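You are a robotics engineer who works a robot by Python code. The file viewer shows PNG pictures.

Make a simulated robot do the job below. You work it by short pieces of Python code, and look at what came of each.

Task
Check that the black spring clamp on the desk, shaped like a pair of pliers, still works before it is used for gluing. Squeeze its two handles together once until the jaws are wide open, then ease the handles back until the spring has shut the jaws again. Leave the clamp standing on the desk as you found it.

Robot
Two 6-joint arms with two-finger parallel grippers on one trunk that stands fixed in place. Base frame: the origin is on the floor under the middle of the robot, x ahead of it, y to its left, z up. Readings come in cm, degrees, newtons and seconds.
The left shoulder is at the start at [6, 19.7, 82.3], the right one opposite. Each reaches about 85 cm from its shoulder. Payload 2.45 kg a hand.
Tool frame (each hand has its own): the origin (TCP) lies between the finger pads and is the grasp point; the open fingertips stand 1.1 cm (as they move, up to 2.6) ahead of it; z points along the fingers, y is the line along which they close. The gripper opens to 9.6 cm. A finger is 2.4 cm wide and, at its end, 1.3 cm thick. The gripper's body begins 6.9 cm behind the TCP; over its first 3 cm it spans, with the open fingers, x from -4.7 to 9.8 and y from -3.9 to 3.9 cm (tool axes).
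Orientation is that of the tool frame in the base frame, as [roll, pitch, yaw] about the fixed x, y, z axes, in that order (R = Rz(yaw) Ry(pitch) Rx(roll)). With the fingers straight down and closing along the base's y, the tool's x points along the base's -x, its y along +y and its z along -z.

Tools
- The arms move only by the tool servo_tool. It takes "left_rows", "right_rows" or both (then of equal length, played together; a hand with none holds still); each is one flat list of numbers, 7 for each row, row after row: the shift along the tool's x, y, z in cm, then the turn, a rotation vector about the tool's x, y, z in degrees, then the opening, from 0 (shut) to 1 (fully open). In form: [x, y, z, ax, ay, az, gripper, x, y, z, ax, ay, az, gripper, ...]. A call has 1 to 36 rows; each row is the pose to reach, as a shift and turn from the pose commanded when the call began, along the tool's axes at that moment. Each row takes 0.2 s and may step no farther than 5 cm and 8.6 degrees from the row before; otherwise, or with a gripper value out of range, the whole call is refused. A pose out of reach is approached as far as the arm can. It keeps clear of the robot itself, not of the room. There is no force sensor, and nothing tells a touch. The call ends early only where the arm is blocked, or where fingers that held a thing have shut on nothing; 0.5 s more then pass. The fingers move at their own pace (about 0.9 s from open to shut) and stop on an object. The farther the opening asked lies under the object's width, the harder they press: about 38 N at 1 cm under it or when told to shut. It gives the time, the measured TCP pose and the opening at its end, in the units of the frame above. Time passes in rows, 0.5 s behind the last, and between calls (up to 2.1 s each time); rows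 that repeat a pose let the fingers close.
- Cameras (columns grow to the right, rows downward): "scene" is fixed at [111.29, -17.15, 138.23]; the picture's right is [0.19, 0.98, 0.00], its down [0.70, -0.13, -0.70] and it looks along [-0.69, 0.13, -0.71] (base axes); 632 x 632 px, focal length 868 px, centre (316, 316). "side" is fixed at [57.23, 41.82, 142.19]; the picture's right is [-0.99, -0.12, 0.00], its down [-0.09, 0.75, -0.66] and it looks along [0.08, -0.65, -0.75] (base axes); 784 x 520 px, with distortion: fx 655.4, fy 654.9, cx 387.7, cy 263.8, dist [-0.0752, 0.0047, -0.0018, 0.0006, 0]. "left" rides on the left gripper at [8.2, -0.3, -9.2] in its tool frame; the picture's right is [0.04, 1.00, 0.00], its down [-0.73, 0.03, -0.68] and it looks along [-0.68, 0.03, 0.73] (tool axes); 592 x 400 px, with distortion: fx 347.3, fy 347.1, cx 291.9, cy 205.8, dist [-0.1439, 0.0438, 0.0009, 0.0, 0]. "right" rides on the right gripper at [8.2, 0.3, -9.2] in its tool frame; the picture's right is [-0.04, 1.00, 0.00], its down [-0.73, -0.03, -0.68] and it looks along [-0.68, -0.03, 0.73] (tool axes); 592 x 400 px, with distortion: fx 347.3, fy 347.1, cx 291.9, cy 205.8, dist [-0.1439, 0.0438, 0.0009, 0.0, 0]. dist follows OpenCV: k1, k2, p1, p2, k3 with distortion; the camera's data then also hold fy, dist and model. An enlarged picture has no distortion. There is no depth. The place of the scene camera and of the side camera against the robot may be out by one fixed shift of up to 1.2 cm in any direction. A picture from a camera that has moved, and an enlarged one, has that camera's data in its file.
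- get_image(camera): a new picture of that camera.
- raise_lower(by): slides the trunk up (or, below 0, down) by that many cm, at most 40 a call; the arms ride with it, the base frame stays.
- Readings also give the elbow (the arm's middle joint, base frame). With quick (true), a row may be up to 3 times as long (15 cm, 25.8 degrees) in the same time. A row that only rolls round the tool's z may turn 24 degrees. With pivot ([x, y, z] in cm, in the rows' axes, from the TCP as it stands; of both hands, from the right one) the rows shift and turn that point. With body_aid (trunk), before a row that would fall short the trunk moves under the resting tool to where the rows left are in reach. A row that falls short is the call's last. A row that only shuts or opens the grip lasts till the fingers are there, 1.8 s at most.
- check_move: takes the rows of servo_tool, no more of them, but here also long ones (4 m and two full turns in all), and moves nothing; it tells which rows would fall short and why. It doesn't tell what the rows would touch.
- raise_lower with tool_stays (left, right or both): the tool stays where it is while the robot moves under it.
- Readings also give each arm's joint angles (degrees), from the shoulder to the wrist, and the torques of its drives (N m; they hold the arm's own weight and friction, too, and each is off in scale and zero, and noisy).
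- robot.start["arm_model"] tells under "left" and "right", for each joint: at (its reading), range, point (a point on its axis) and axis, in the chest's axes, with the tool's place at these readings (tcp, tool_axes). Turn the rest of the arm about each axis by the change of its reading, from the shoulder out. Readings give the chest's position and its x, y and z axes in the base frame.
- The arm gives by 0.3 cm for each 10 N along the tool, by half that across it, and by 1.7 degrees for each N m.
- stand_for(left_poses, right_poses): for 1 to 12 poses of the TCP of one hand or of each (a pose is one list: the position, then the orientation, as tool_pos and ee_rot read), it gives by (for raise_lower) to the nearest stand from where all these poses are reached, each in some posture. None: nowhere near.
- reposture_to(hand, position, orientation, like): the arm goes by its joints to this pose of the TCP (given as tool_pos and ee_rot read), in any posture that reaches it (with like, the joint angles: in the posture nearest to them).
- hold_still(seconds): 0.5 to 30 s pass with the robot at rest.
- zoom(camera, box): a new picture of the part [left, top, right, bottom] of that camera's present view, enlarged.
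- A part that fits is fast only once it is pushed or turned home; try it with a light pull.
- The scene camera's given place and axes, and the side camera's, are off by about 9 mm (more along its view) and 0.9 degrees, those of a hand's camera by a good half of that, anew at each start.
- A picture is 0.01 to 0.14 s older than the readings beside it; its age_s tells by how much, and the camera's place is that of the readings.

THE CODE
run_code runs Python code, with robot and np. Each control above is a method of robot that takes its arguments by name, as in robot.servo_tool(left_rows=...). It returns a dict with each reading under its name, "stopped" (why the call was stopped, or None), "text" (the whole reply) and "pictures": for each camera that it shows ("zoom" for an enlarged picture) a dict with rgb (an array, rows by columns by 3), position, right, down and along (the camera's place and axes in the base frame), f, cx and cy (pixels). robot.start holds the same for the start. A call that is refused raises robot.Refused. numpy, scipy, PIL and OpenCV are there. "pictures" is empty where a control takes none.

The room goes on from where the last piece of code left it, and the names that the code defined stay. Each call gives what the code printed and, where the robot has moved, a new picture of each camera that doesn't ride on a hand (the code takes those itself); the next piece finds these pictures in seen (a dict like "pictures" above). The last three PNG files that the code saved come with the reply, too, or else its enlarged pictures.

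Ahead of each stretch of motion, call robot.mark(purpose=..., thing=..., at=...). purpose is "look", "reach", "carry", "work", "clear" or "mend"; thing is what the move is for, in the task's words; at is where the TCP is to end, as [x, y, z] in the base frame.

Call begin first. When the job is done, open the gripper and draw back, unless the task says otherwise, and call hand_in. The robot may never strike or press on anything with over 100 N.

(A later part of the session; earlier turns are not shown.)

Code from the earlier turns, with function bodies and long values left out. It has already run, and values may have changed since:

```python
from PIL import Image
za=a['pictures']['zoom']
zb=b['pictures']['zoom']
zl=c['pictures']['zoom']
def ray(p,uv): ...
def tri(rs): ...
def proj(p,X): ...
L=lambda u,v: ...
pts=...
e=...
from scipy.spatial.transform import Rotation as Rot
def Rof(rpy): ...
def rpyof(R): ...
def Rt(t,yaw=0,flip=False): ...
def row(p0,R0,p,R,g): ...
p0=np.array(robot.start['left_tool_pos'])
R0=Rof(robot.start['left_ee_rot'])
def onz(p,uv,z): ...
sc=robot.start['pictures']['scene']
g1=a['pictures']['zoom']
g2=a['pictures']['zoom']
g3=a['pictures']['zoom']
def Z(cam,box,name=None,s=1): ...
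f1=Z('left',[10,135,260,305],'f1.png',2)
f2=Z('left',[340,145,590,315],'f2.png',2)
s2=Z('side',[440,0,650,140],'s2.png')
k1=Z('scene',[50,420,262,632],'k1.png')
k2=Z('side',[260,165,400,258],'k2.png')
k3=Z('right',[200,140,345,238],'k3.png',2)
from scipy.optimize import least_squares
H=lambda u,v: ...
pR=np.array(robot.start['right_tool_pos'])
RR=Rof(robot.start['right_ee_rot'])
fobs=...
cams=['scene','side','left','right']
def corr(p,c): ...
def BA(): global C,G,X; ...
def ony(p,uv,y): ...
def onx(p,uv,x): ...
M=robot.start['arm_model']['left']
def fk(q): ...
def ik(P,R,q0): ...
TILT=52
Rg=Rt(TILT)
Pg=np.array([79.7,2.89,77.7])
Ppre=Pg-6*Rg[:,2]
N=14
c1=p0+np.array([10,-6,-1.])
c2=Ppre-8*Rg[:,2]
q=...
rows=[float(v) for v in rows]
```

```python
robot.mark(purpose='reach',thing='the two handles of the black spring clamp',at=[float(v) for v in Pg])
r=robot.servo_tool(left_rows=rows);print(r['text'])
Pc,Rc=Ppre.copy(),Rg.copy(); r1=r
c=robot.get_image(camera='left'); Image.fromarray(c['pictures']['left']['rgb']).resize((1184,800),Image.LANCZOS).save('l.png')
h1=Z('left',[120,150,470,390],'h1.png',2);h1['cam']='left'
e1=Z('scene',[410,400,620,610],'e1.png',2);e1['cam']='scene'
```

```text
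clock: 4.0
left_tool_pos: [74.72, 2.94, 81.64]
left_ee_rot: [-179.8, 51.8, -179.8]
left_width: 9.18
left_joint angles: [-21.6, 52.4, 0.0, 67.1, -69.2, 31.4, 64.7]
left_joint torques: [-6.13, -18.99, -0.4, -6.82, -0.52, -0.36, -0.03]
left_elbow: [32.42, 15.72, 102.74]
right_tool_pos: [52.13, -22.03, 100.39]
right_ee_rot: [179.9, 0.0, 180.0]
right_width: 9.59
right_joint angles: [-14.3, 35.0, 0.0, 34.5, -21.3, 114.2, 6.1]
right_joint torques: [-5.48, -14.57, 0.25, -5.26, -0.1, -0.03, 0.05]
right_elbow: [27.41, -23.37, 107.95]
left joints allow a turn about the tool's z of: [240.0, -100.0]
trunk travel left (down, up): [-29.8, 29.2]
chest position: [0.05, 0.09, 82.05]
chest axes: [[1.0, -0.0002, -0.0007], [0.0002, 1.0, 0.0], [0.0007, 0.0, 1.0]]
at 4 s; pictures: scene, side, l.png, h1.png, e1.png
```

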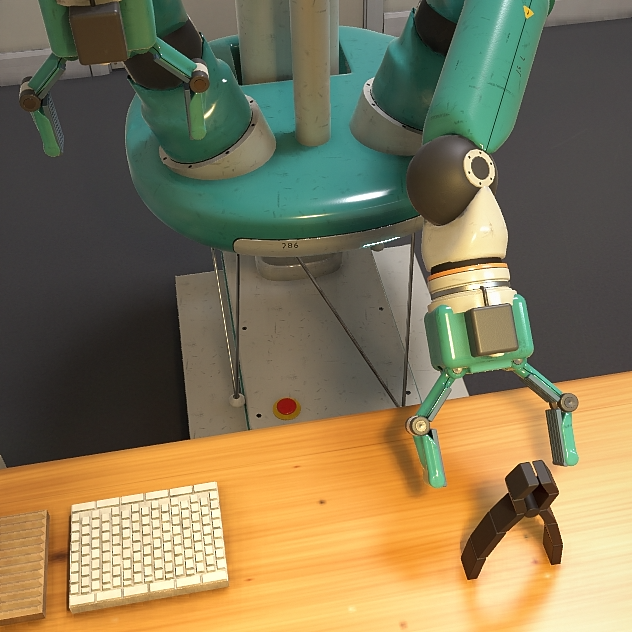

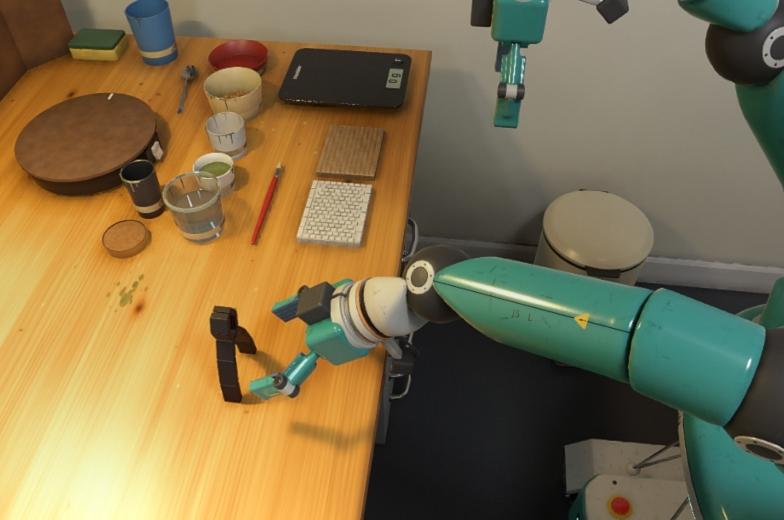

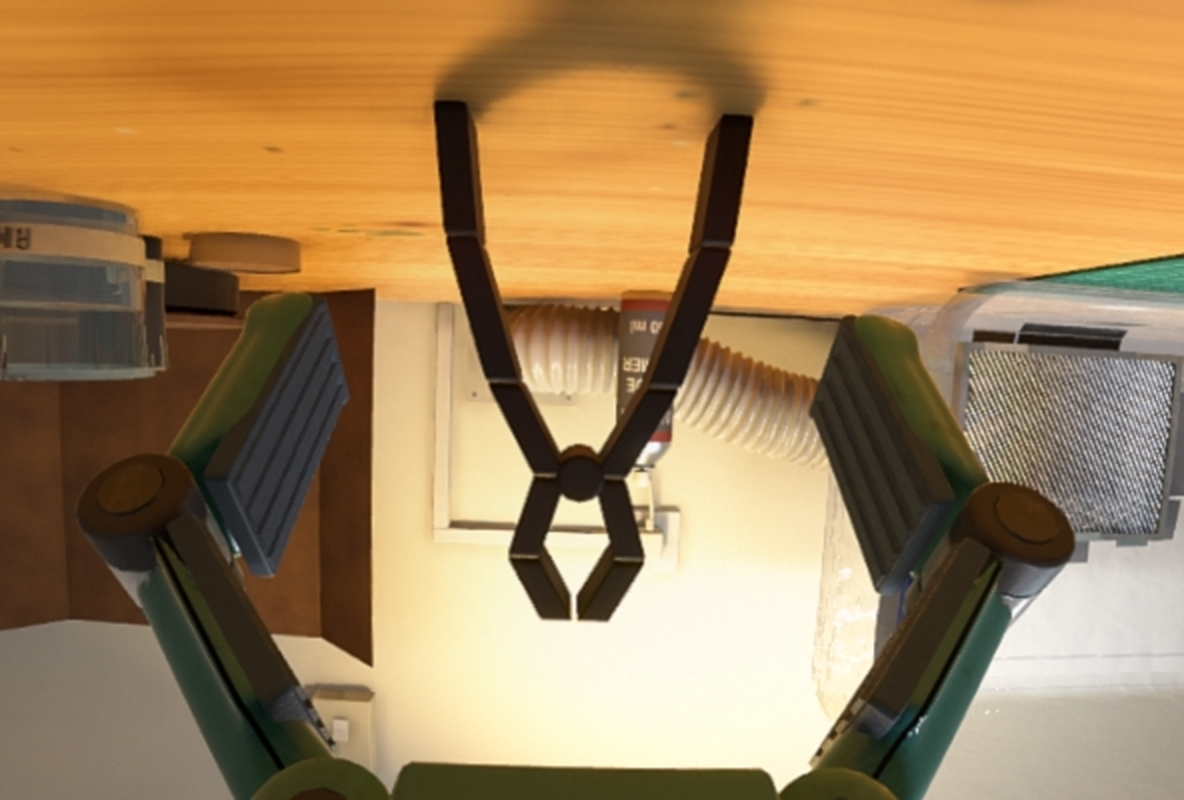

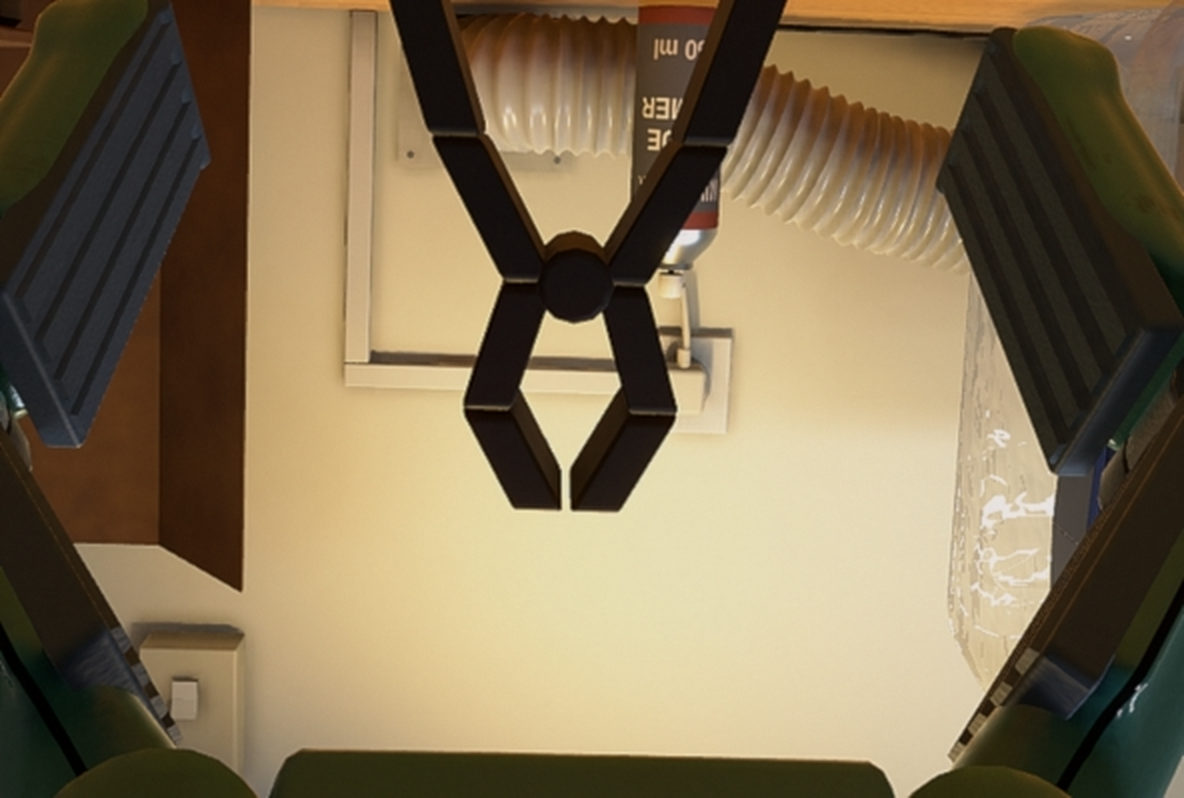

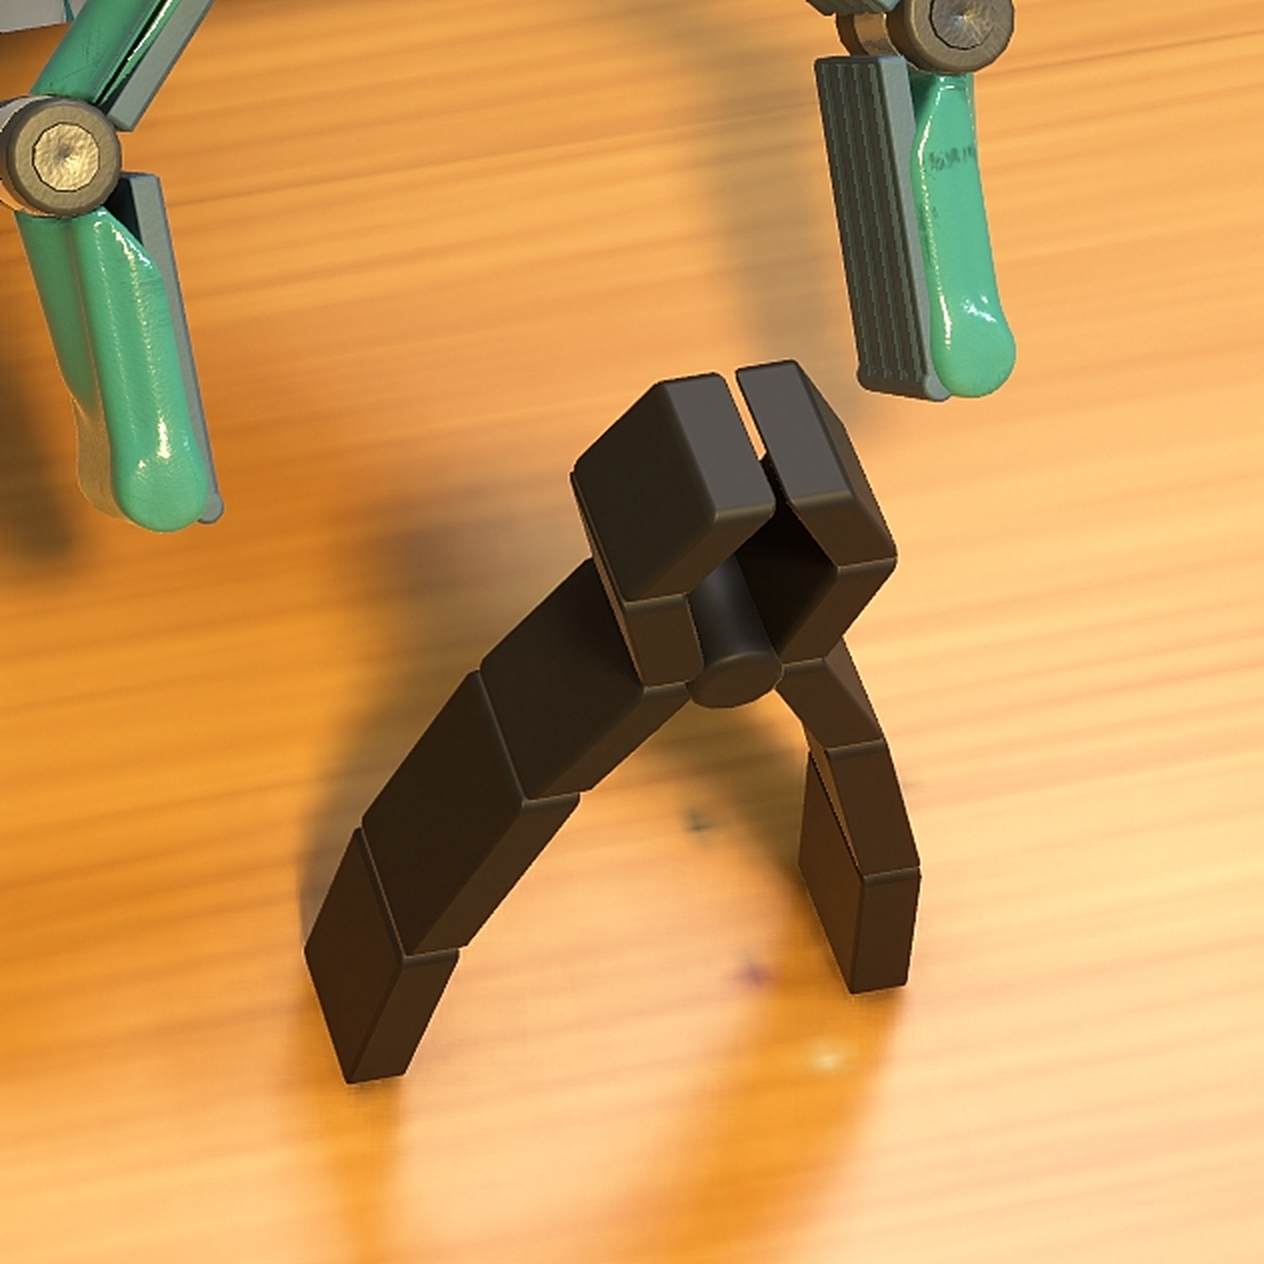

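```python
from PIL import ImageDraw
def adv(w): return np.sqrt(5.1**2-(w/2-1.21)**2)-3.61
c=robot.zoom(camera='left',box=[90,35,510,320]);print(c['text']);h2=c['pictures']['zoom'];h2['cam']='left'
# tool pose from the camera pose
B0=np.c_[zl['right'],zl['down'],zl['along']];Tcr=R0.T@B0;Tcp=R0.T@(zl['position']-p0)
def toolof(p):
    R=np.c_[p['right'],p['down'],p['along']]@Tcr.T;return p['position']-R@Tcp,R
p1,R1=toolof(h2);print(p1,rpyof(R1),Tcp)
def over(p,name,extra=(),s=2):
    im=Image.fromarray(p['rgb']);im=im.resize((im.width*s,im.height*s),Image.LANCZOS);d=ImageDraw.Draw(im)
    q=corr(p,C[p['cam']])
    for x in list(X.values())+list(extra):
        u,v=proj(q,x)*s;d.ellipse([u-3,v-3,u+3,v+3],outline=(0,255,255))
    im.save(name)
def pads(p,R,w): return [p+R@np.array([sx*G[0],sy*w/2,z+adv(w)]) for sx in(-1,1) for sy in(-1,1) for z in G[1:]]
over(h2,'h2.png',pads(p1,R1,9.18));over(e1,'e1.png',pads(p1,R1,9.18))
```

```text
1.29 times; it has an f, cx and cy of its own
[74.75706724  2.94248006 81.68447647] [-179.88813721   51.70142598 -179.80758409] [ 8.21590491 -0.36       -9.10567442]
at 4 s; pictures: h2.png, e1.png
```

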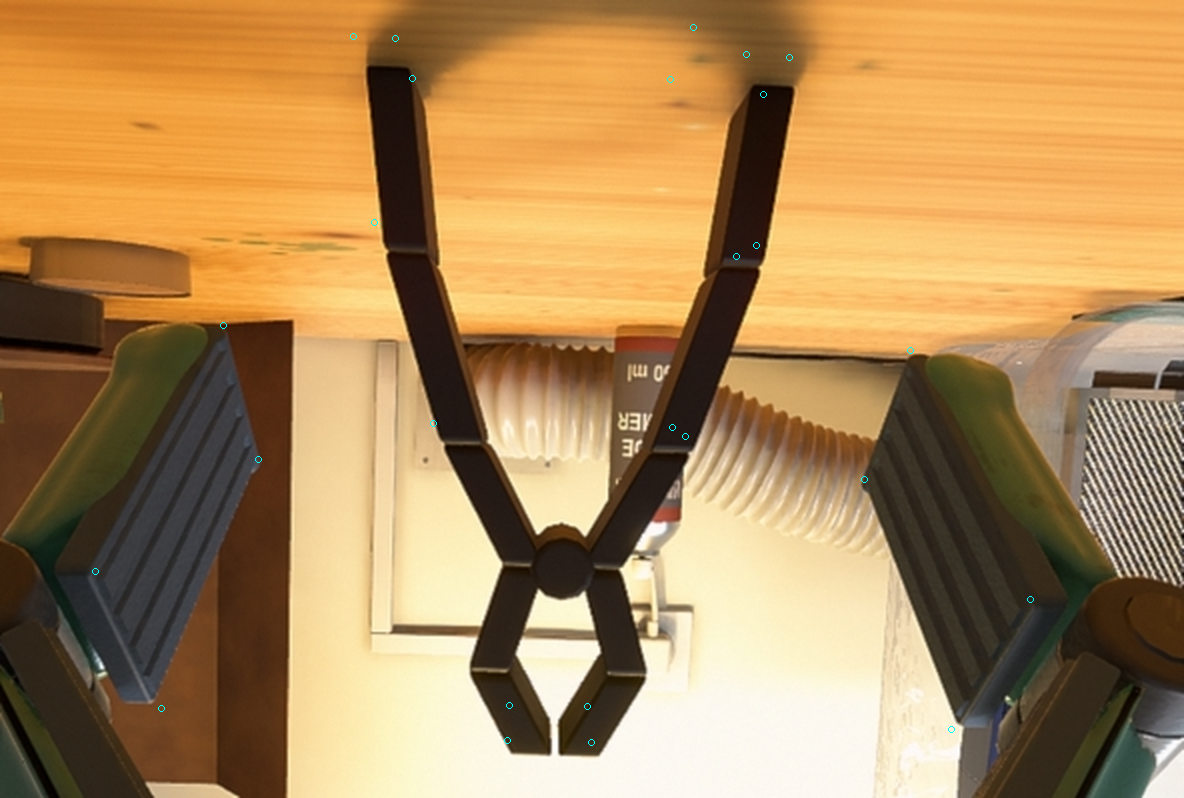

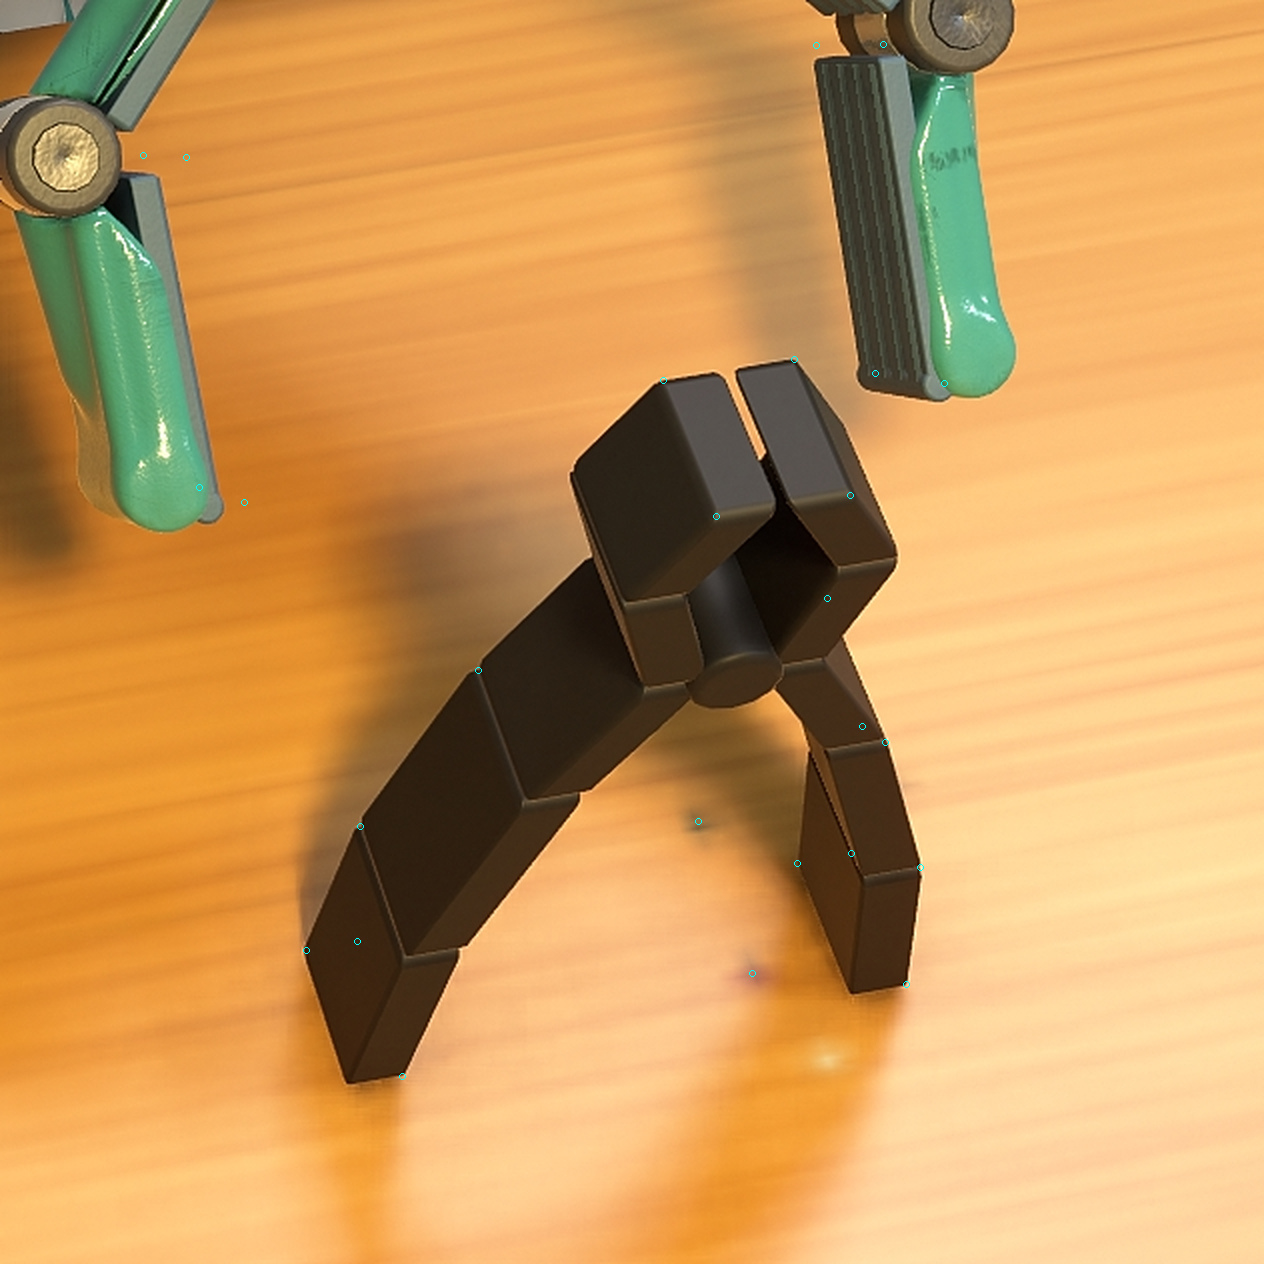

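```python
ho={'foot- out -x':(367,66),'foot- in -x':(408,68),'foot+ in -x':(753,85),'foot+ out -x':(794,87),'k1- out -x':(386,251),'k1+ out -x':(761,266),'k2- out -x':(443,443),'k2+ out -x':(690,452),'jaw- out -x':(511,753),'jaw+ out -x':(599,755),'knot2':(679,104),'knot3':(701,59)}
eo=[((815,58),1,1,0),((881,57),-1,1,0),((859,388),1,1,1),((927,401),-1,1,1),((160,174),-1,-1,0),((224,520),-1,-1,1)]
def campic(p,P,R):
    q=dict(p);q['position']=P+R@Tcp;q['right'],q['down'],q['along']=(R@Tcr).T;return corr(q,C['left'])
def f(x):
    P=p1+x[:3];R=Rot.from_rotvec(x[3:6],degrees=True).as_matrix()@R1;w=x[6]
    q=campic(h2,P,R);r=list(x[:3]/.5)+list(x[3:6]/.4)
    for k,uv in ho.items(): r+=list((proj(q,X[k])-H(*uv))/1.)
    q=corr(e1,C['scene'])
    for uv,sx,sy,t in eo: r+=list((proj(q,P+R@np.array([sx*G[0],sy*w/2,(G[1] if t else G[2])+adv(w)]))-H(*uv))/2.)
    return np.array(r)
s=least_squares(f,np.r_[np.zeros(6),9.2]);print(s.x.round(2),s.fun.round(1))
print('hand in clamp-map frame',p1+s.x[:3],'commanded',Pc)
s3=Z('side',[190,270,440,435]);s3['cam']='side'
P1=p1+s.x[:3];RR1=Rot.from_rotvec(s.x[3:6],degrees=True).as_matrix()@R1;print(rpyof(RR1))
over(s3,'s3.png',pads(P1,RR1,s.x[6]))
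```

```text
[-0.14 -0.11 -0.39 -0.14  0.05 -0.51  9.23] [-0.3 -0.2 -0.8 -0.4  0.1 -1.3 -0.8 -1.  -1.  -0.8 -0.1 -1.6  0.7 -1.5
 -0.7 -2.   0.8  2.1 -0.2  0.9  1.   3.3  1.6  2.5 -0.5  3.  -0.6  0.2
 -0.1 -1.3 -2.5 -0.1 -2.8 -0.   0.4 -1.1  0.2 -1.6  2.7 -2.5  0.4 -3.2]
hand in clamp-map frame [74.61565053  2.83200438 81.29449931] commanded [74.97193548  2.89       81.39396885]
[-179.66001103   51.65511463  179.8575878 ]
at 4 s; pictures: s3.png
```

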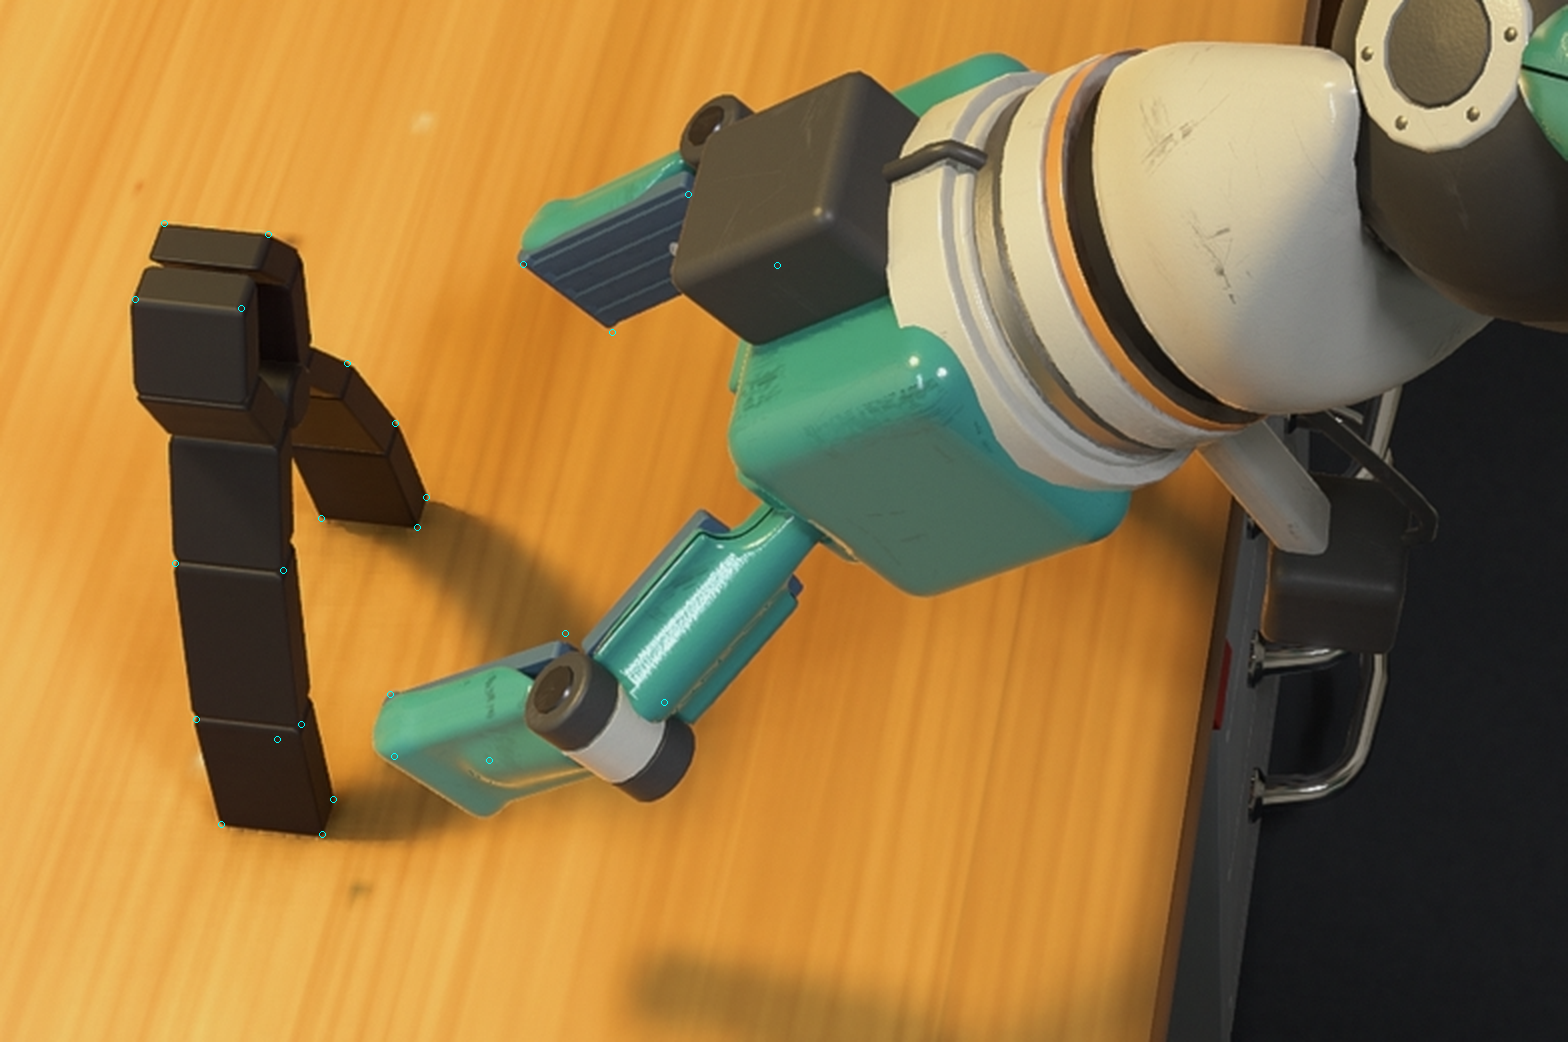

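```python
Pg=np.array([79.95,2.95,77.85])
robot.mark(purpose='reach',thing='the two handles of the black spring clamp',at=[float(v) for v in Pg])
rows=[];N=6
for i in range(1,N+1):
    u=i/N;s=u*u*(3-2*u)
    rows+=row(Pc,Rc,Pc+(Pg-Pc)*s,Rg,[.94,.94,.94,.90,.86,.86][i-1])
r=robot.servo_tool(left_rows=[float(v) for v in rows]);print(r['text']);Pc=Pg.copy()
h3=Z('left',[30,45,560,400]);h3['cam']='left'
e2=Z('scene',[410,400,620,610]);e2['cam']='scene'
s4=Z('side',[170,285,380,425]);s4['cam']='side'
off=P1-p1;dR=RR1@R1.T
p2,R2=toolof(h3);print(p2+off)
Image.fromarray(h3['rgb']).resize((1184,798),Image.LANCZOS).save('h3.png')
over(e2,'e2.png',pads(p2+off,dR@R2,r['left_width']));over(s4,'s4.png',pads(p2+off,dR@R2,r['left_width']))
```

```text
clock: 5.6
left_tool_pos: [79.81, 2.91, 77.86]
left_ee_rot: [-179.6, 51.8, -179.6]
left_width: 8.25
left_joint angles: [-18.7, 64.9, 0.0, 47.8, -58.8, 32.0, 51.1]
left_joint torques: [-6.59, -21.32, -0.08, -6.34, -0.58, -0.77, 0.06]
left_elbow: [36.2, 13.75, 95.95]
right_tool_pos: [52.13, -22.03, 100.4]
right_ee_rot: [179.9, 0.0, 180.0]
right_width: 9.59
right_joint angles: [-14.3, 35.0, 0.0, 34.5, -21.3, 114.2, 6.1]
right_joint torques: [-5.41, -13.95, 0.36, -5.67, -0.1, 0.01, 0.06]
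right_elbow: [27.41, -23.37, 107.95]
left joints allow a turn about the tool's z of: [220.0, -120.0]
trunk travel left (down, up): [-29.8, 29.2]
chest position: [0.05, 0.09, 82.05]
chest axes: [[1.0, -0.0001, -0.0008], [0.0001, 1.0, 0.0], [0.0008, 0.0, 1.0]]
[79.76552559  2.88793568 77.56587615]
at 6 s; pictures: scene, side, h3.png, e2.png, s4.png
```

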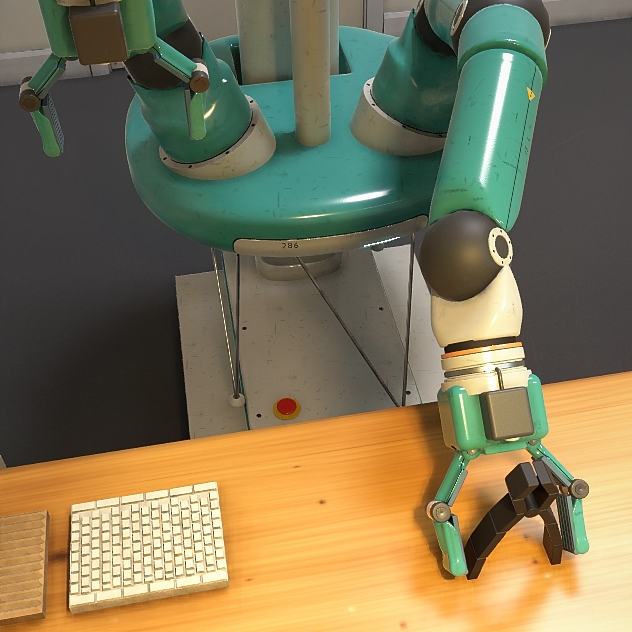

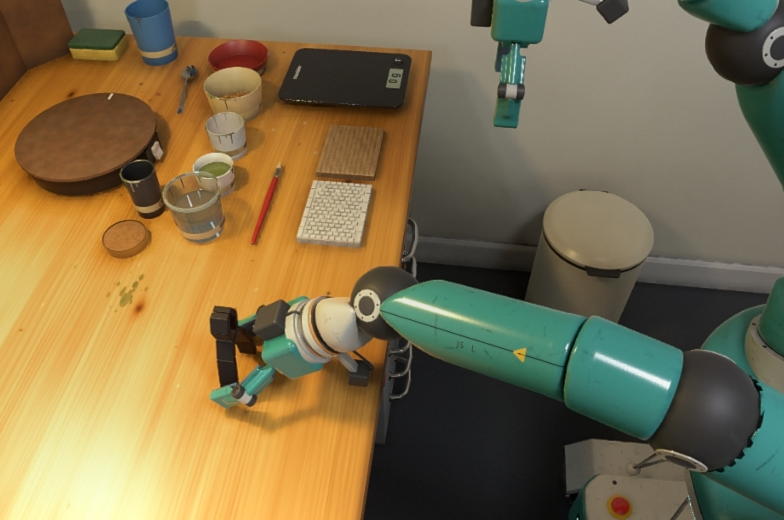

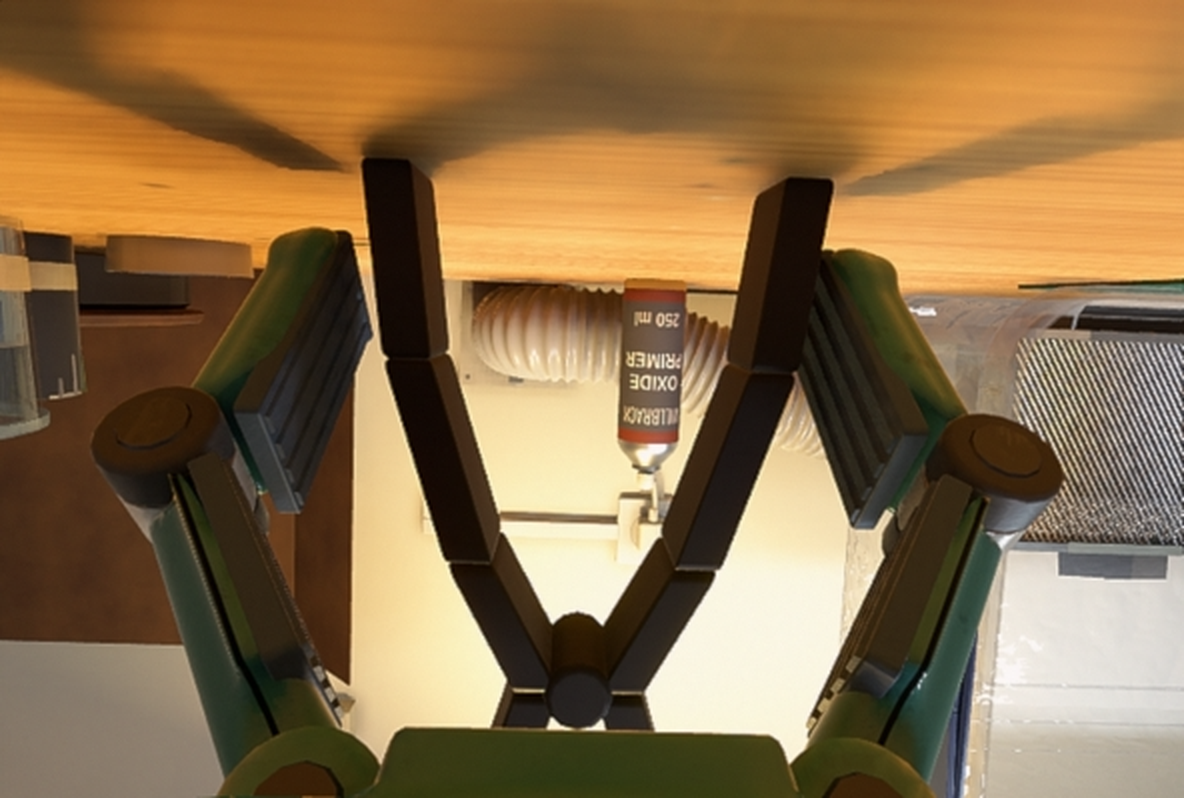

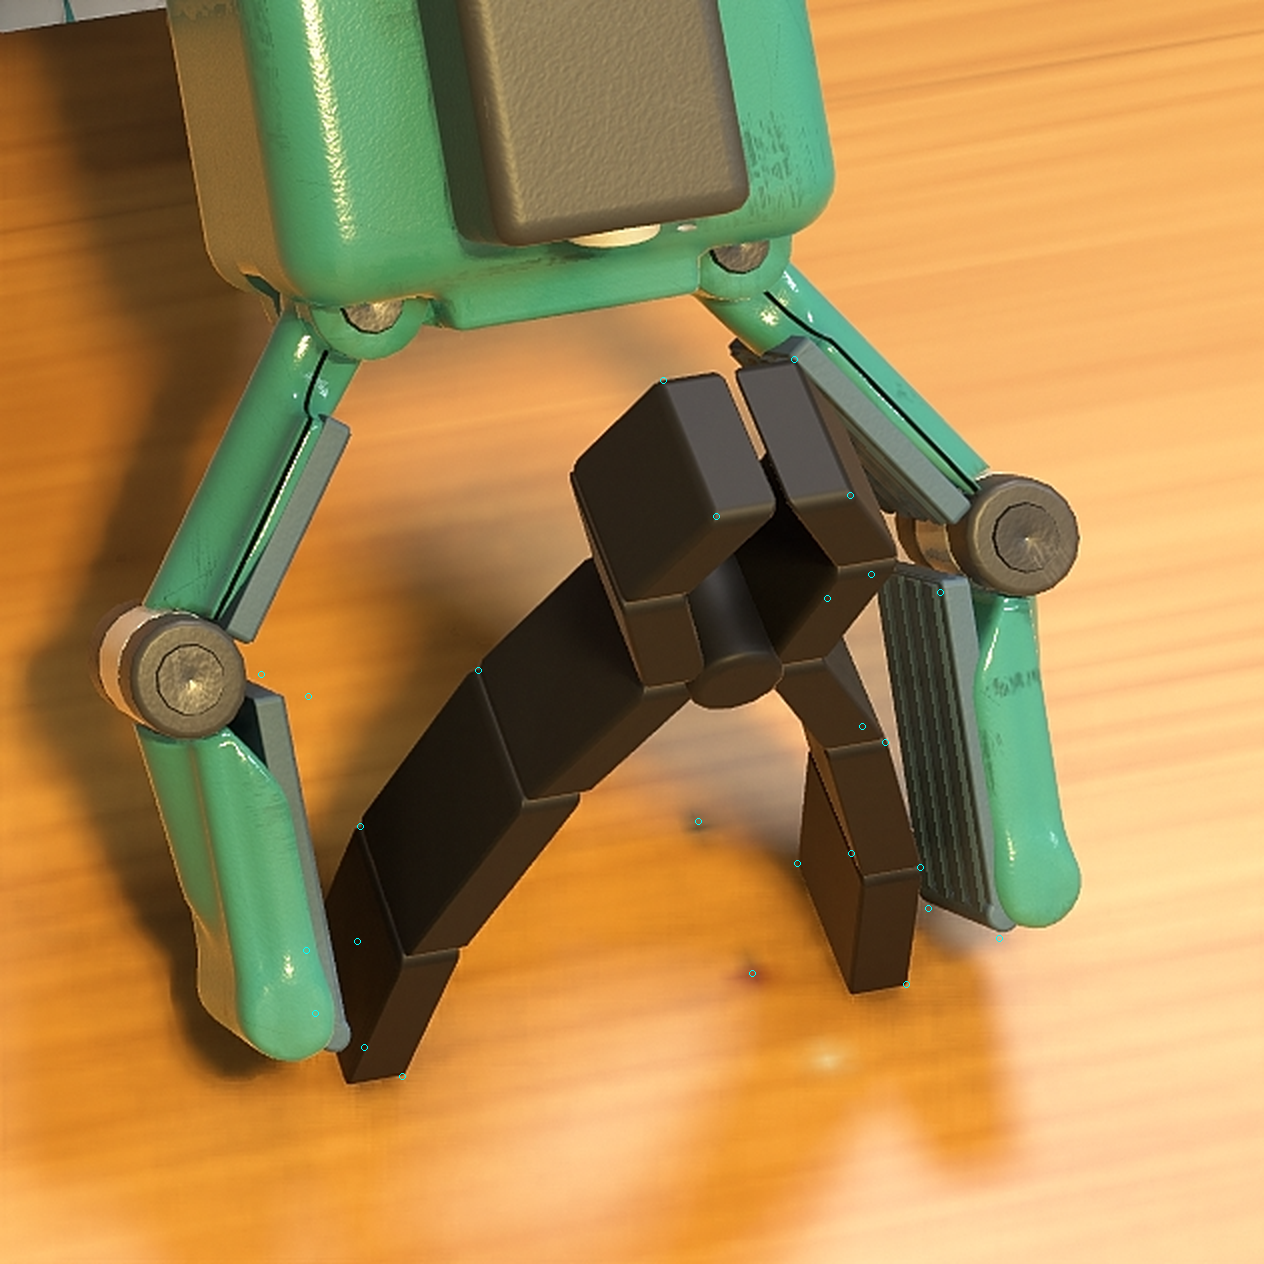

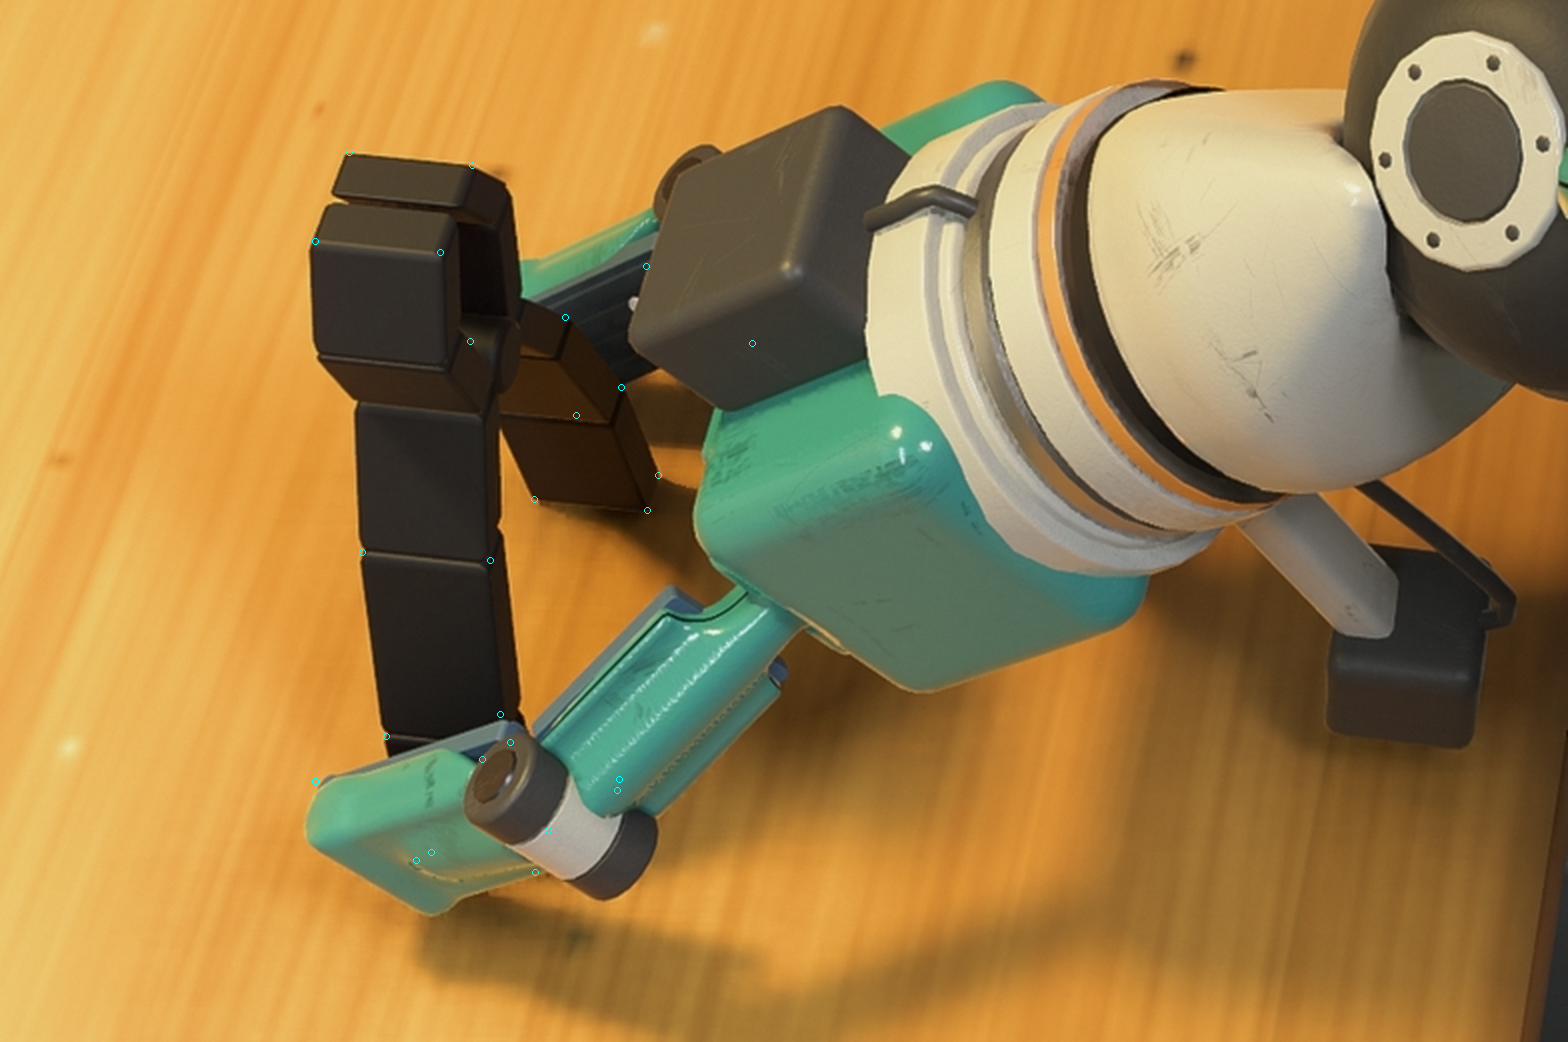

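```python
ho3={'foot- out -x':(362,157),'foot- in -x':(409,159),'foot+ in -x':(788,177),'foot+ out -x':(834,179),'k1- out -x':(384,358),'k1+ out -x':(798,373),'k2- out -x':(447,563),'k2+ out -x':(717,569)}
def f(x):
    P=p2+off+x[:3];R=Rot.from_rotvec(x[3:6],degrees=True).as_matrix()@dR@R2
    q=campic(h3,P,R);r=list(x[:3]/.3)+list(x[3:6]/.3)
    for k,uv in ho3.items(): r+=list((proj(q,X[k])-H(*uv))/1.5)
    return np.array(r)
s=least_squares(f,np.zeros(6));print(s.x.round(2),s.fun.round(1))
P2=p2+off+s.x[:3];RR2=Rot.from_rotvec(s.x[3:6],degrees=True).as_matrix()@dR@R2;print(P2,rpyof(RR2))
for k in X:
    if k[:2] in('k1','fo'): print(k,(RR2.T@(X[k]-P2)).round(2))
def ontool(p,uv,xt):
    o,d=ray(corr(p,C[p['cam']]),H(*uv));o=RR2.T@(o-P2);d=RR2.T@d;return o+d*(xt-o[0])/d[0]
for uv in((372,308),(738,248),(190,680),(1029,537)): print(ontool(e2,uv,-1.35).round(2))
for uv in((280,698),(944,578),(350,1048),(995,930)): print(ontool(e2,uv,-1.2).round(2))
```

```text
[-0.31 -0.13  0.08  0.11 -0.07  0.11] [-1.  -0.4  0.3  0.4 -0.2  0.4  0.2 -0.  -0.5  0.1 -0.6 -0.7 -0.4 -0.6
  0.5 -1.7 -0.7  1.4  0.9 -0.7  0.5  2.3]
[79.45284444  2.75709811 77.64876836] [-179.71682177   51.68021179  179.944634  ]
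foot- out -x [ 2.66 -3.61  1.48]
foot- in -x [ 2.65 -2.91  1.47]
foot- in +x [ 1.47 -2.89  3.01]
foot+ in -x [2.65 3.15 1.45]
foot+ out -x [2.64 3.89 1.43]
foot+ out +x [1.47 3.92 2.97]
k1+ out +x [-0.96  3.53  1.03]
k1+ out -x [ 0.13  3.48 -0.61]
k1- out -x [ 0.2  -3.22 -0.42]
[-1.35 -2.39 -6.96]
[-1.35  2.41 -6.98]
[-1.35 -5.45 -2.8 ]
[-1.35  5.52 -2.84]
[-1.2  -4.32 -2.38]
[-1.2   4.38 -2.49]
[-1.2  -4.16  1.96]
[-1.2   4.25  1.89]
at 6 s; pictures: none, as the robot has not moved
```

```python
Pg=Pc+np.array([0,0.12,0])
def Pw(w): return Pg-Rg[:,2]*max(0,adv(w)-adv(7.3))
robot.mark(purpose='work',thing='squeeze the two handles of the spring clamp together until its jaws are wide open',at=[float(v) for v in Pw(3.5)])
rows=[]
for i in range(1,14):
    wc=8.256-0.33*i
    rows+=row(Pc,Rc,Pw(wc+0.3),Rg,wc/9.6)
r=robot.servo_tool(left_rows=[float(v) for v in rows]);print(wc,r['text']);Pc=Pw(wc+0.3)
def look():
    global h,e,sd
    h=Z('left',[30,45,560,400],'h.png',2);h['cam']='left'
    e=Z('scene',[410,400,620,610]);e['cam']='scene';over(e,'e.png')
    sd=Z('side',[170,285,380,425]);sd['cam']='side';over(sd,'sd.png')
look()
```

```text
3.966 clock: 10.0
left_tool_pos: [79.49, 3.01, 78.37]
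left_ee_rot: [-179.6, 52.0, -179.6]
left_width: 4.51
left_joint angles: [-18.8, 63.4, 0.0, 50.1, -60.4, 31.5, 52.9]
left_joint torques: [-6.54, -21.05, -0.22, -6.59, -0.52, -0.65, 0.03]
left_elbow: [35.63, 14.22, 96.87]
right_tool_pos: [52.14, -22.03, 100.39]
right_ee_rot: [179.9, 0.0, 180.0]
right_width: 9.59
right_joint angles: [-14.3, 35.0, 0.0, 34.5, -21.3, 114.2, 6.1]
right_joint torques: [-5.51, -14.33, 0.23, -5.42, -0.08, -0.04, 0.06]
right_elbow: [27.41, -23.37, 107.95]
left joints allow a turn about the tool's z of: [220.0, -120.0]
trunk travel left (down, up): [-29.8, 29.2]
chest position: [0.06, 0.09, 82.05]
chest axes: [[1.0, 0.0, -0.0008], [0.0, 1.0, 0.0], [0.0008, 0.0, 1.0]]
at 10 s; pictures: scene, side, h.png, e.png, sd.png
```

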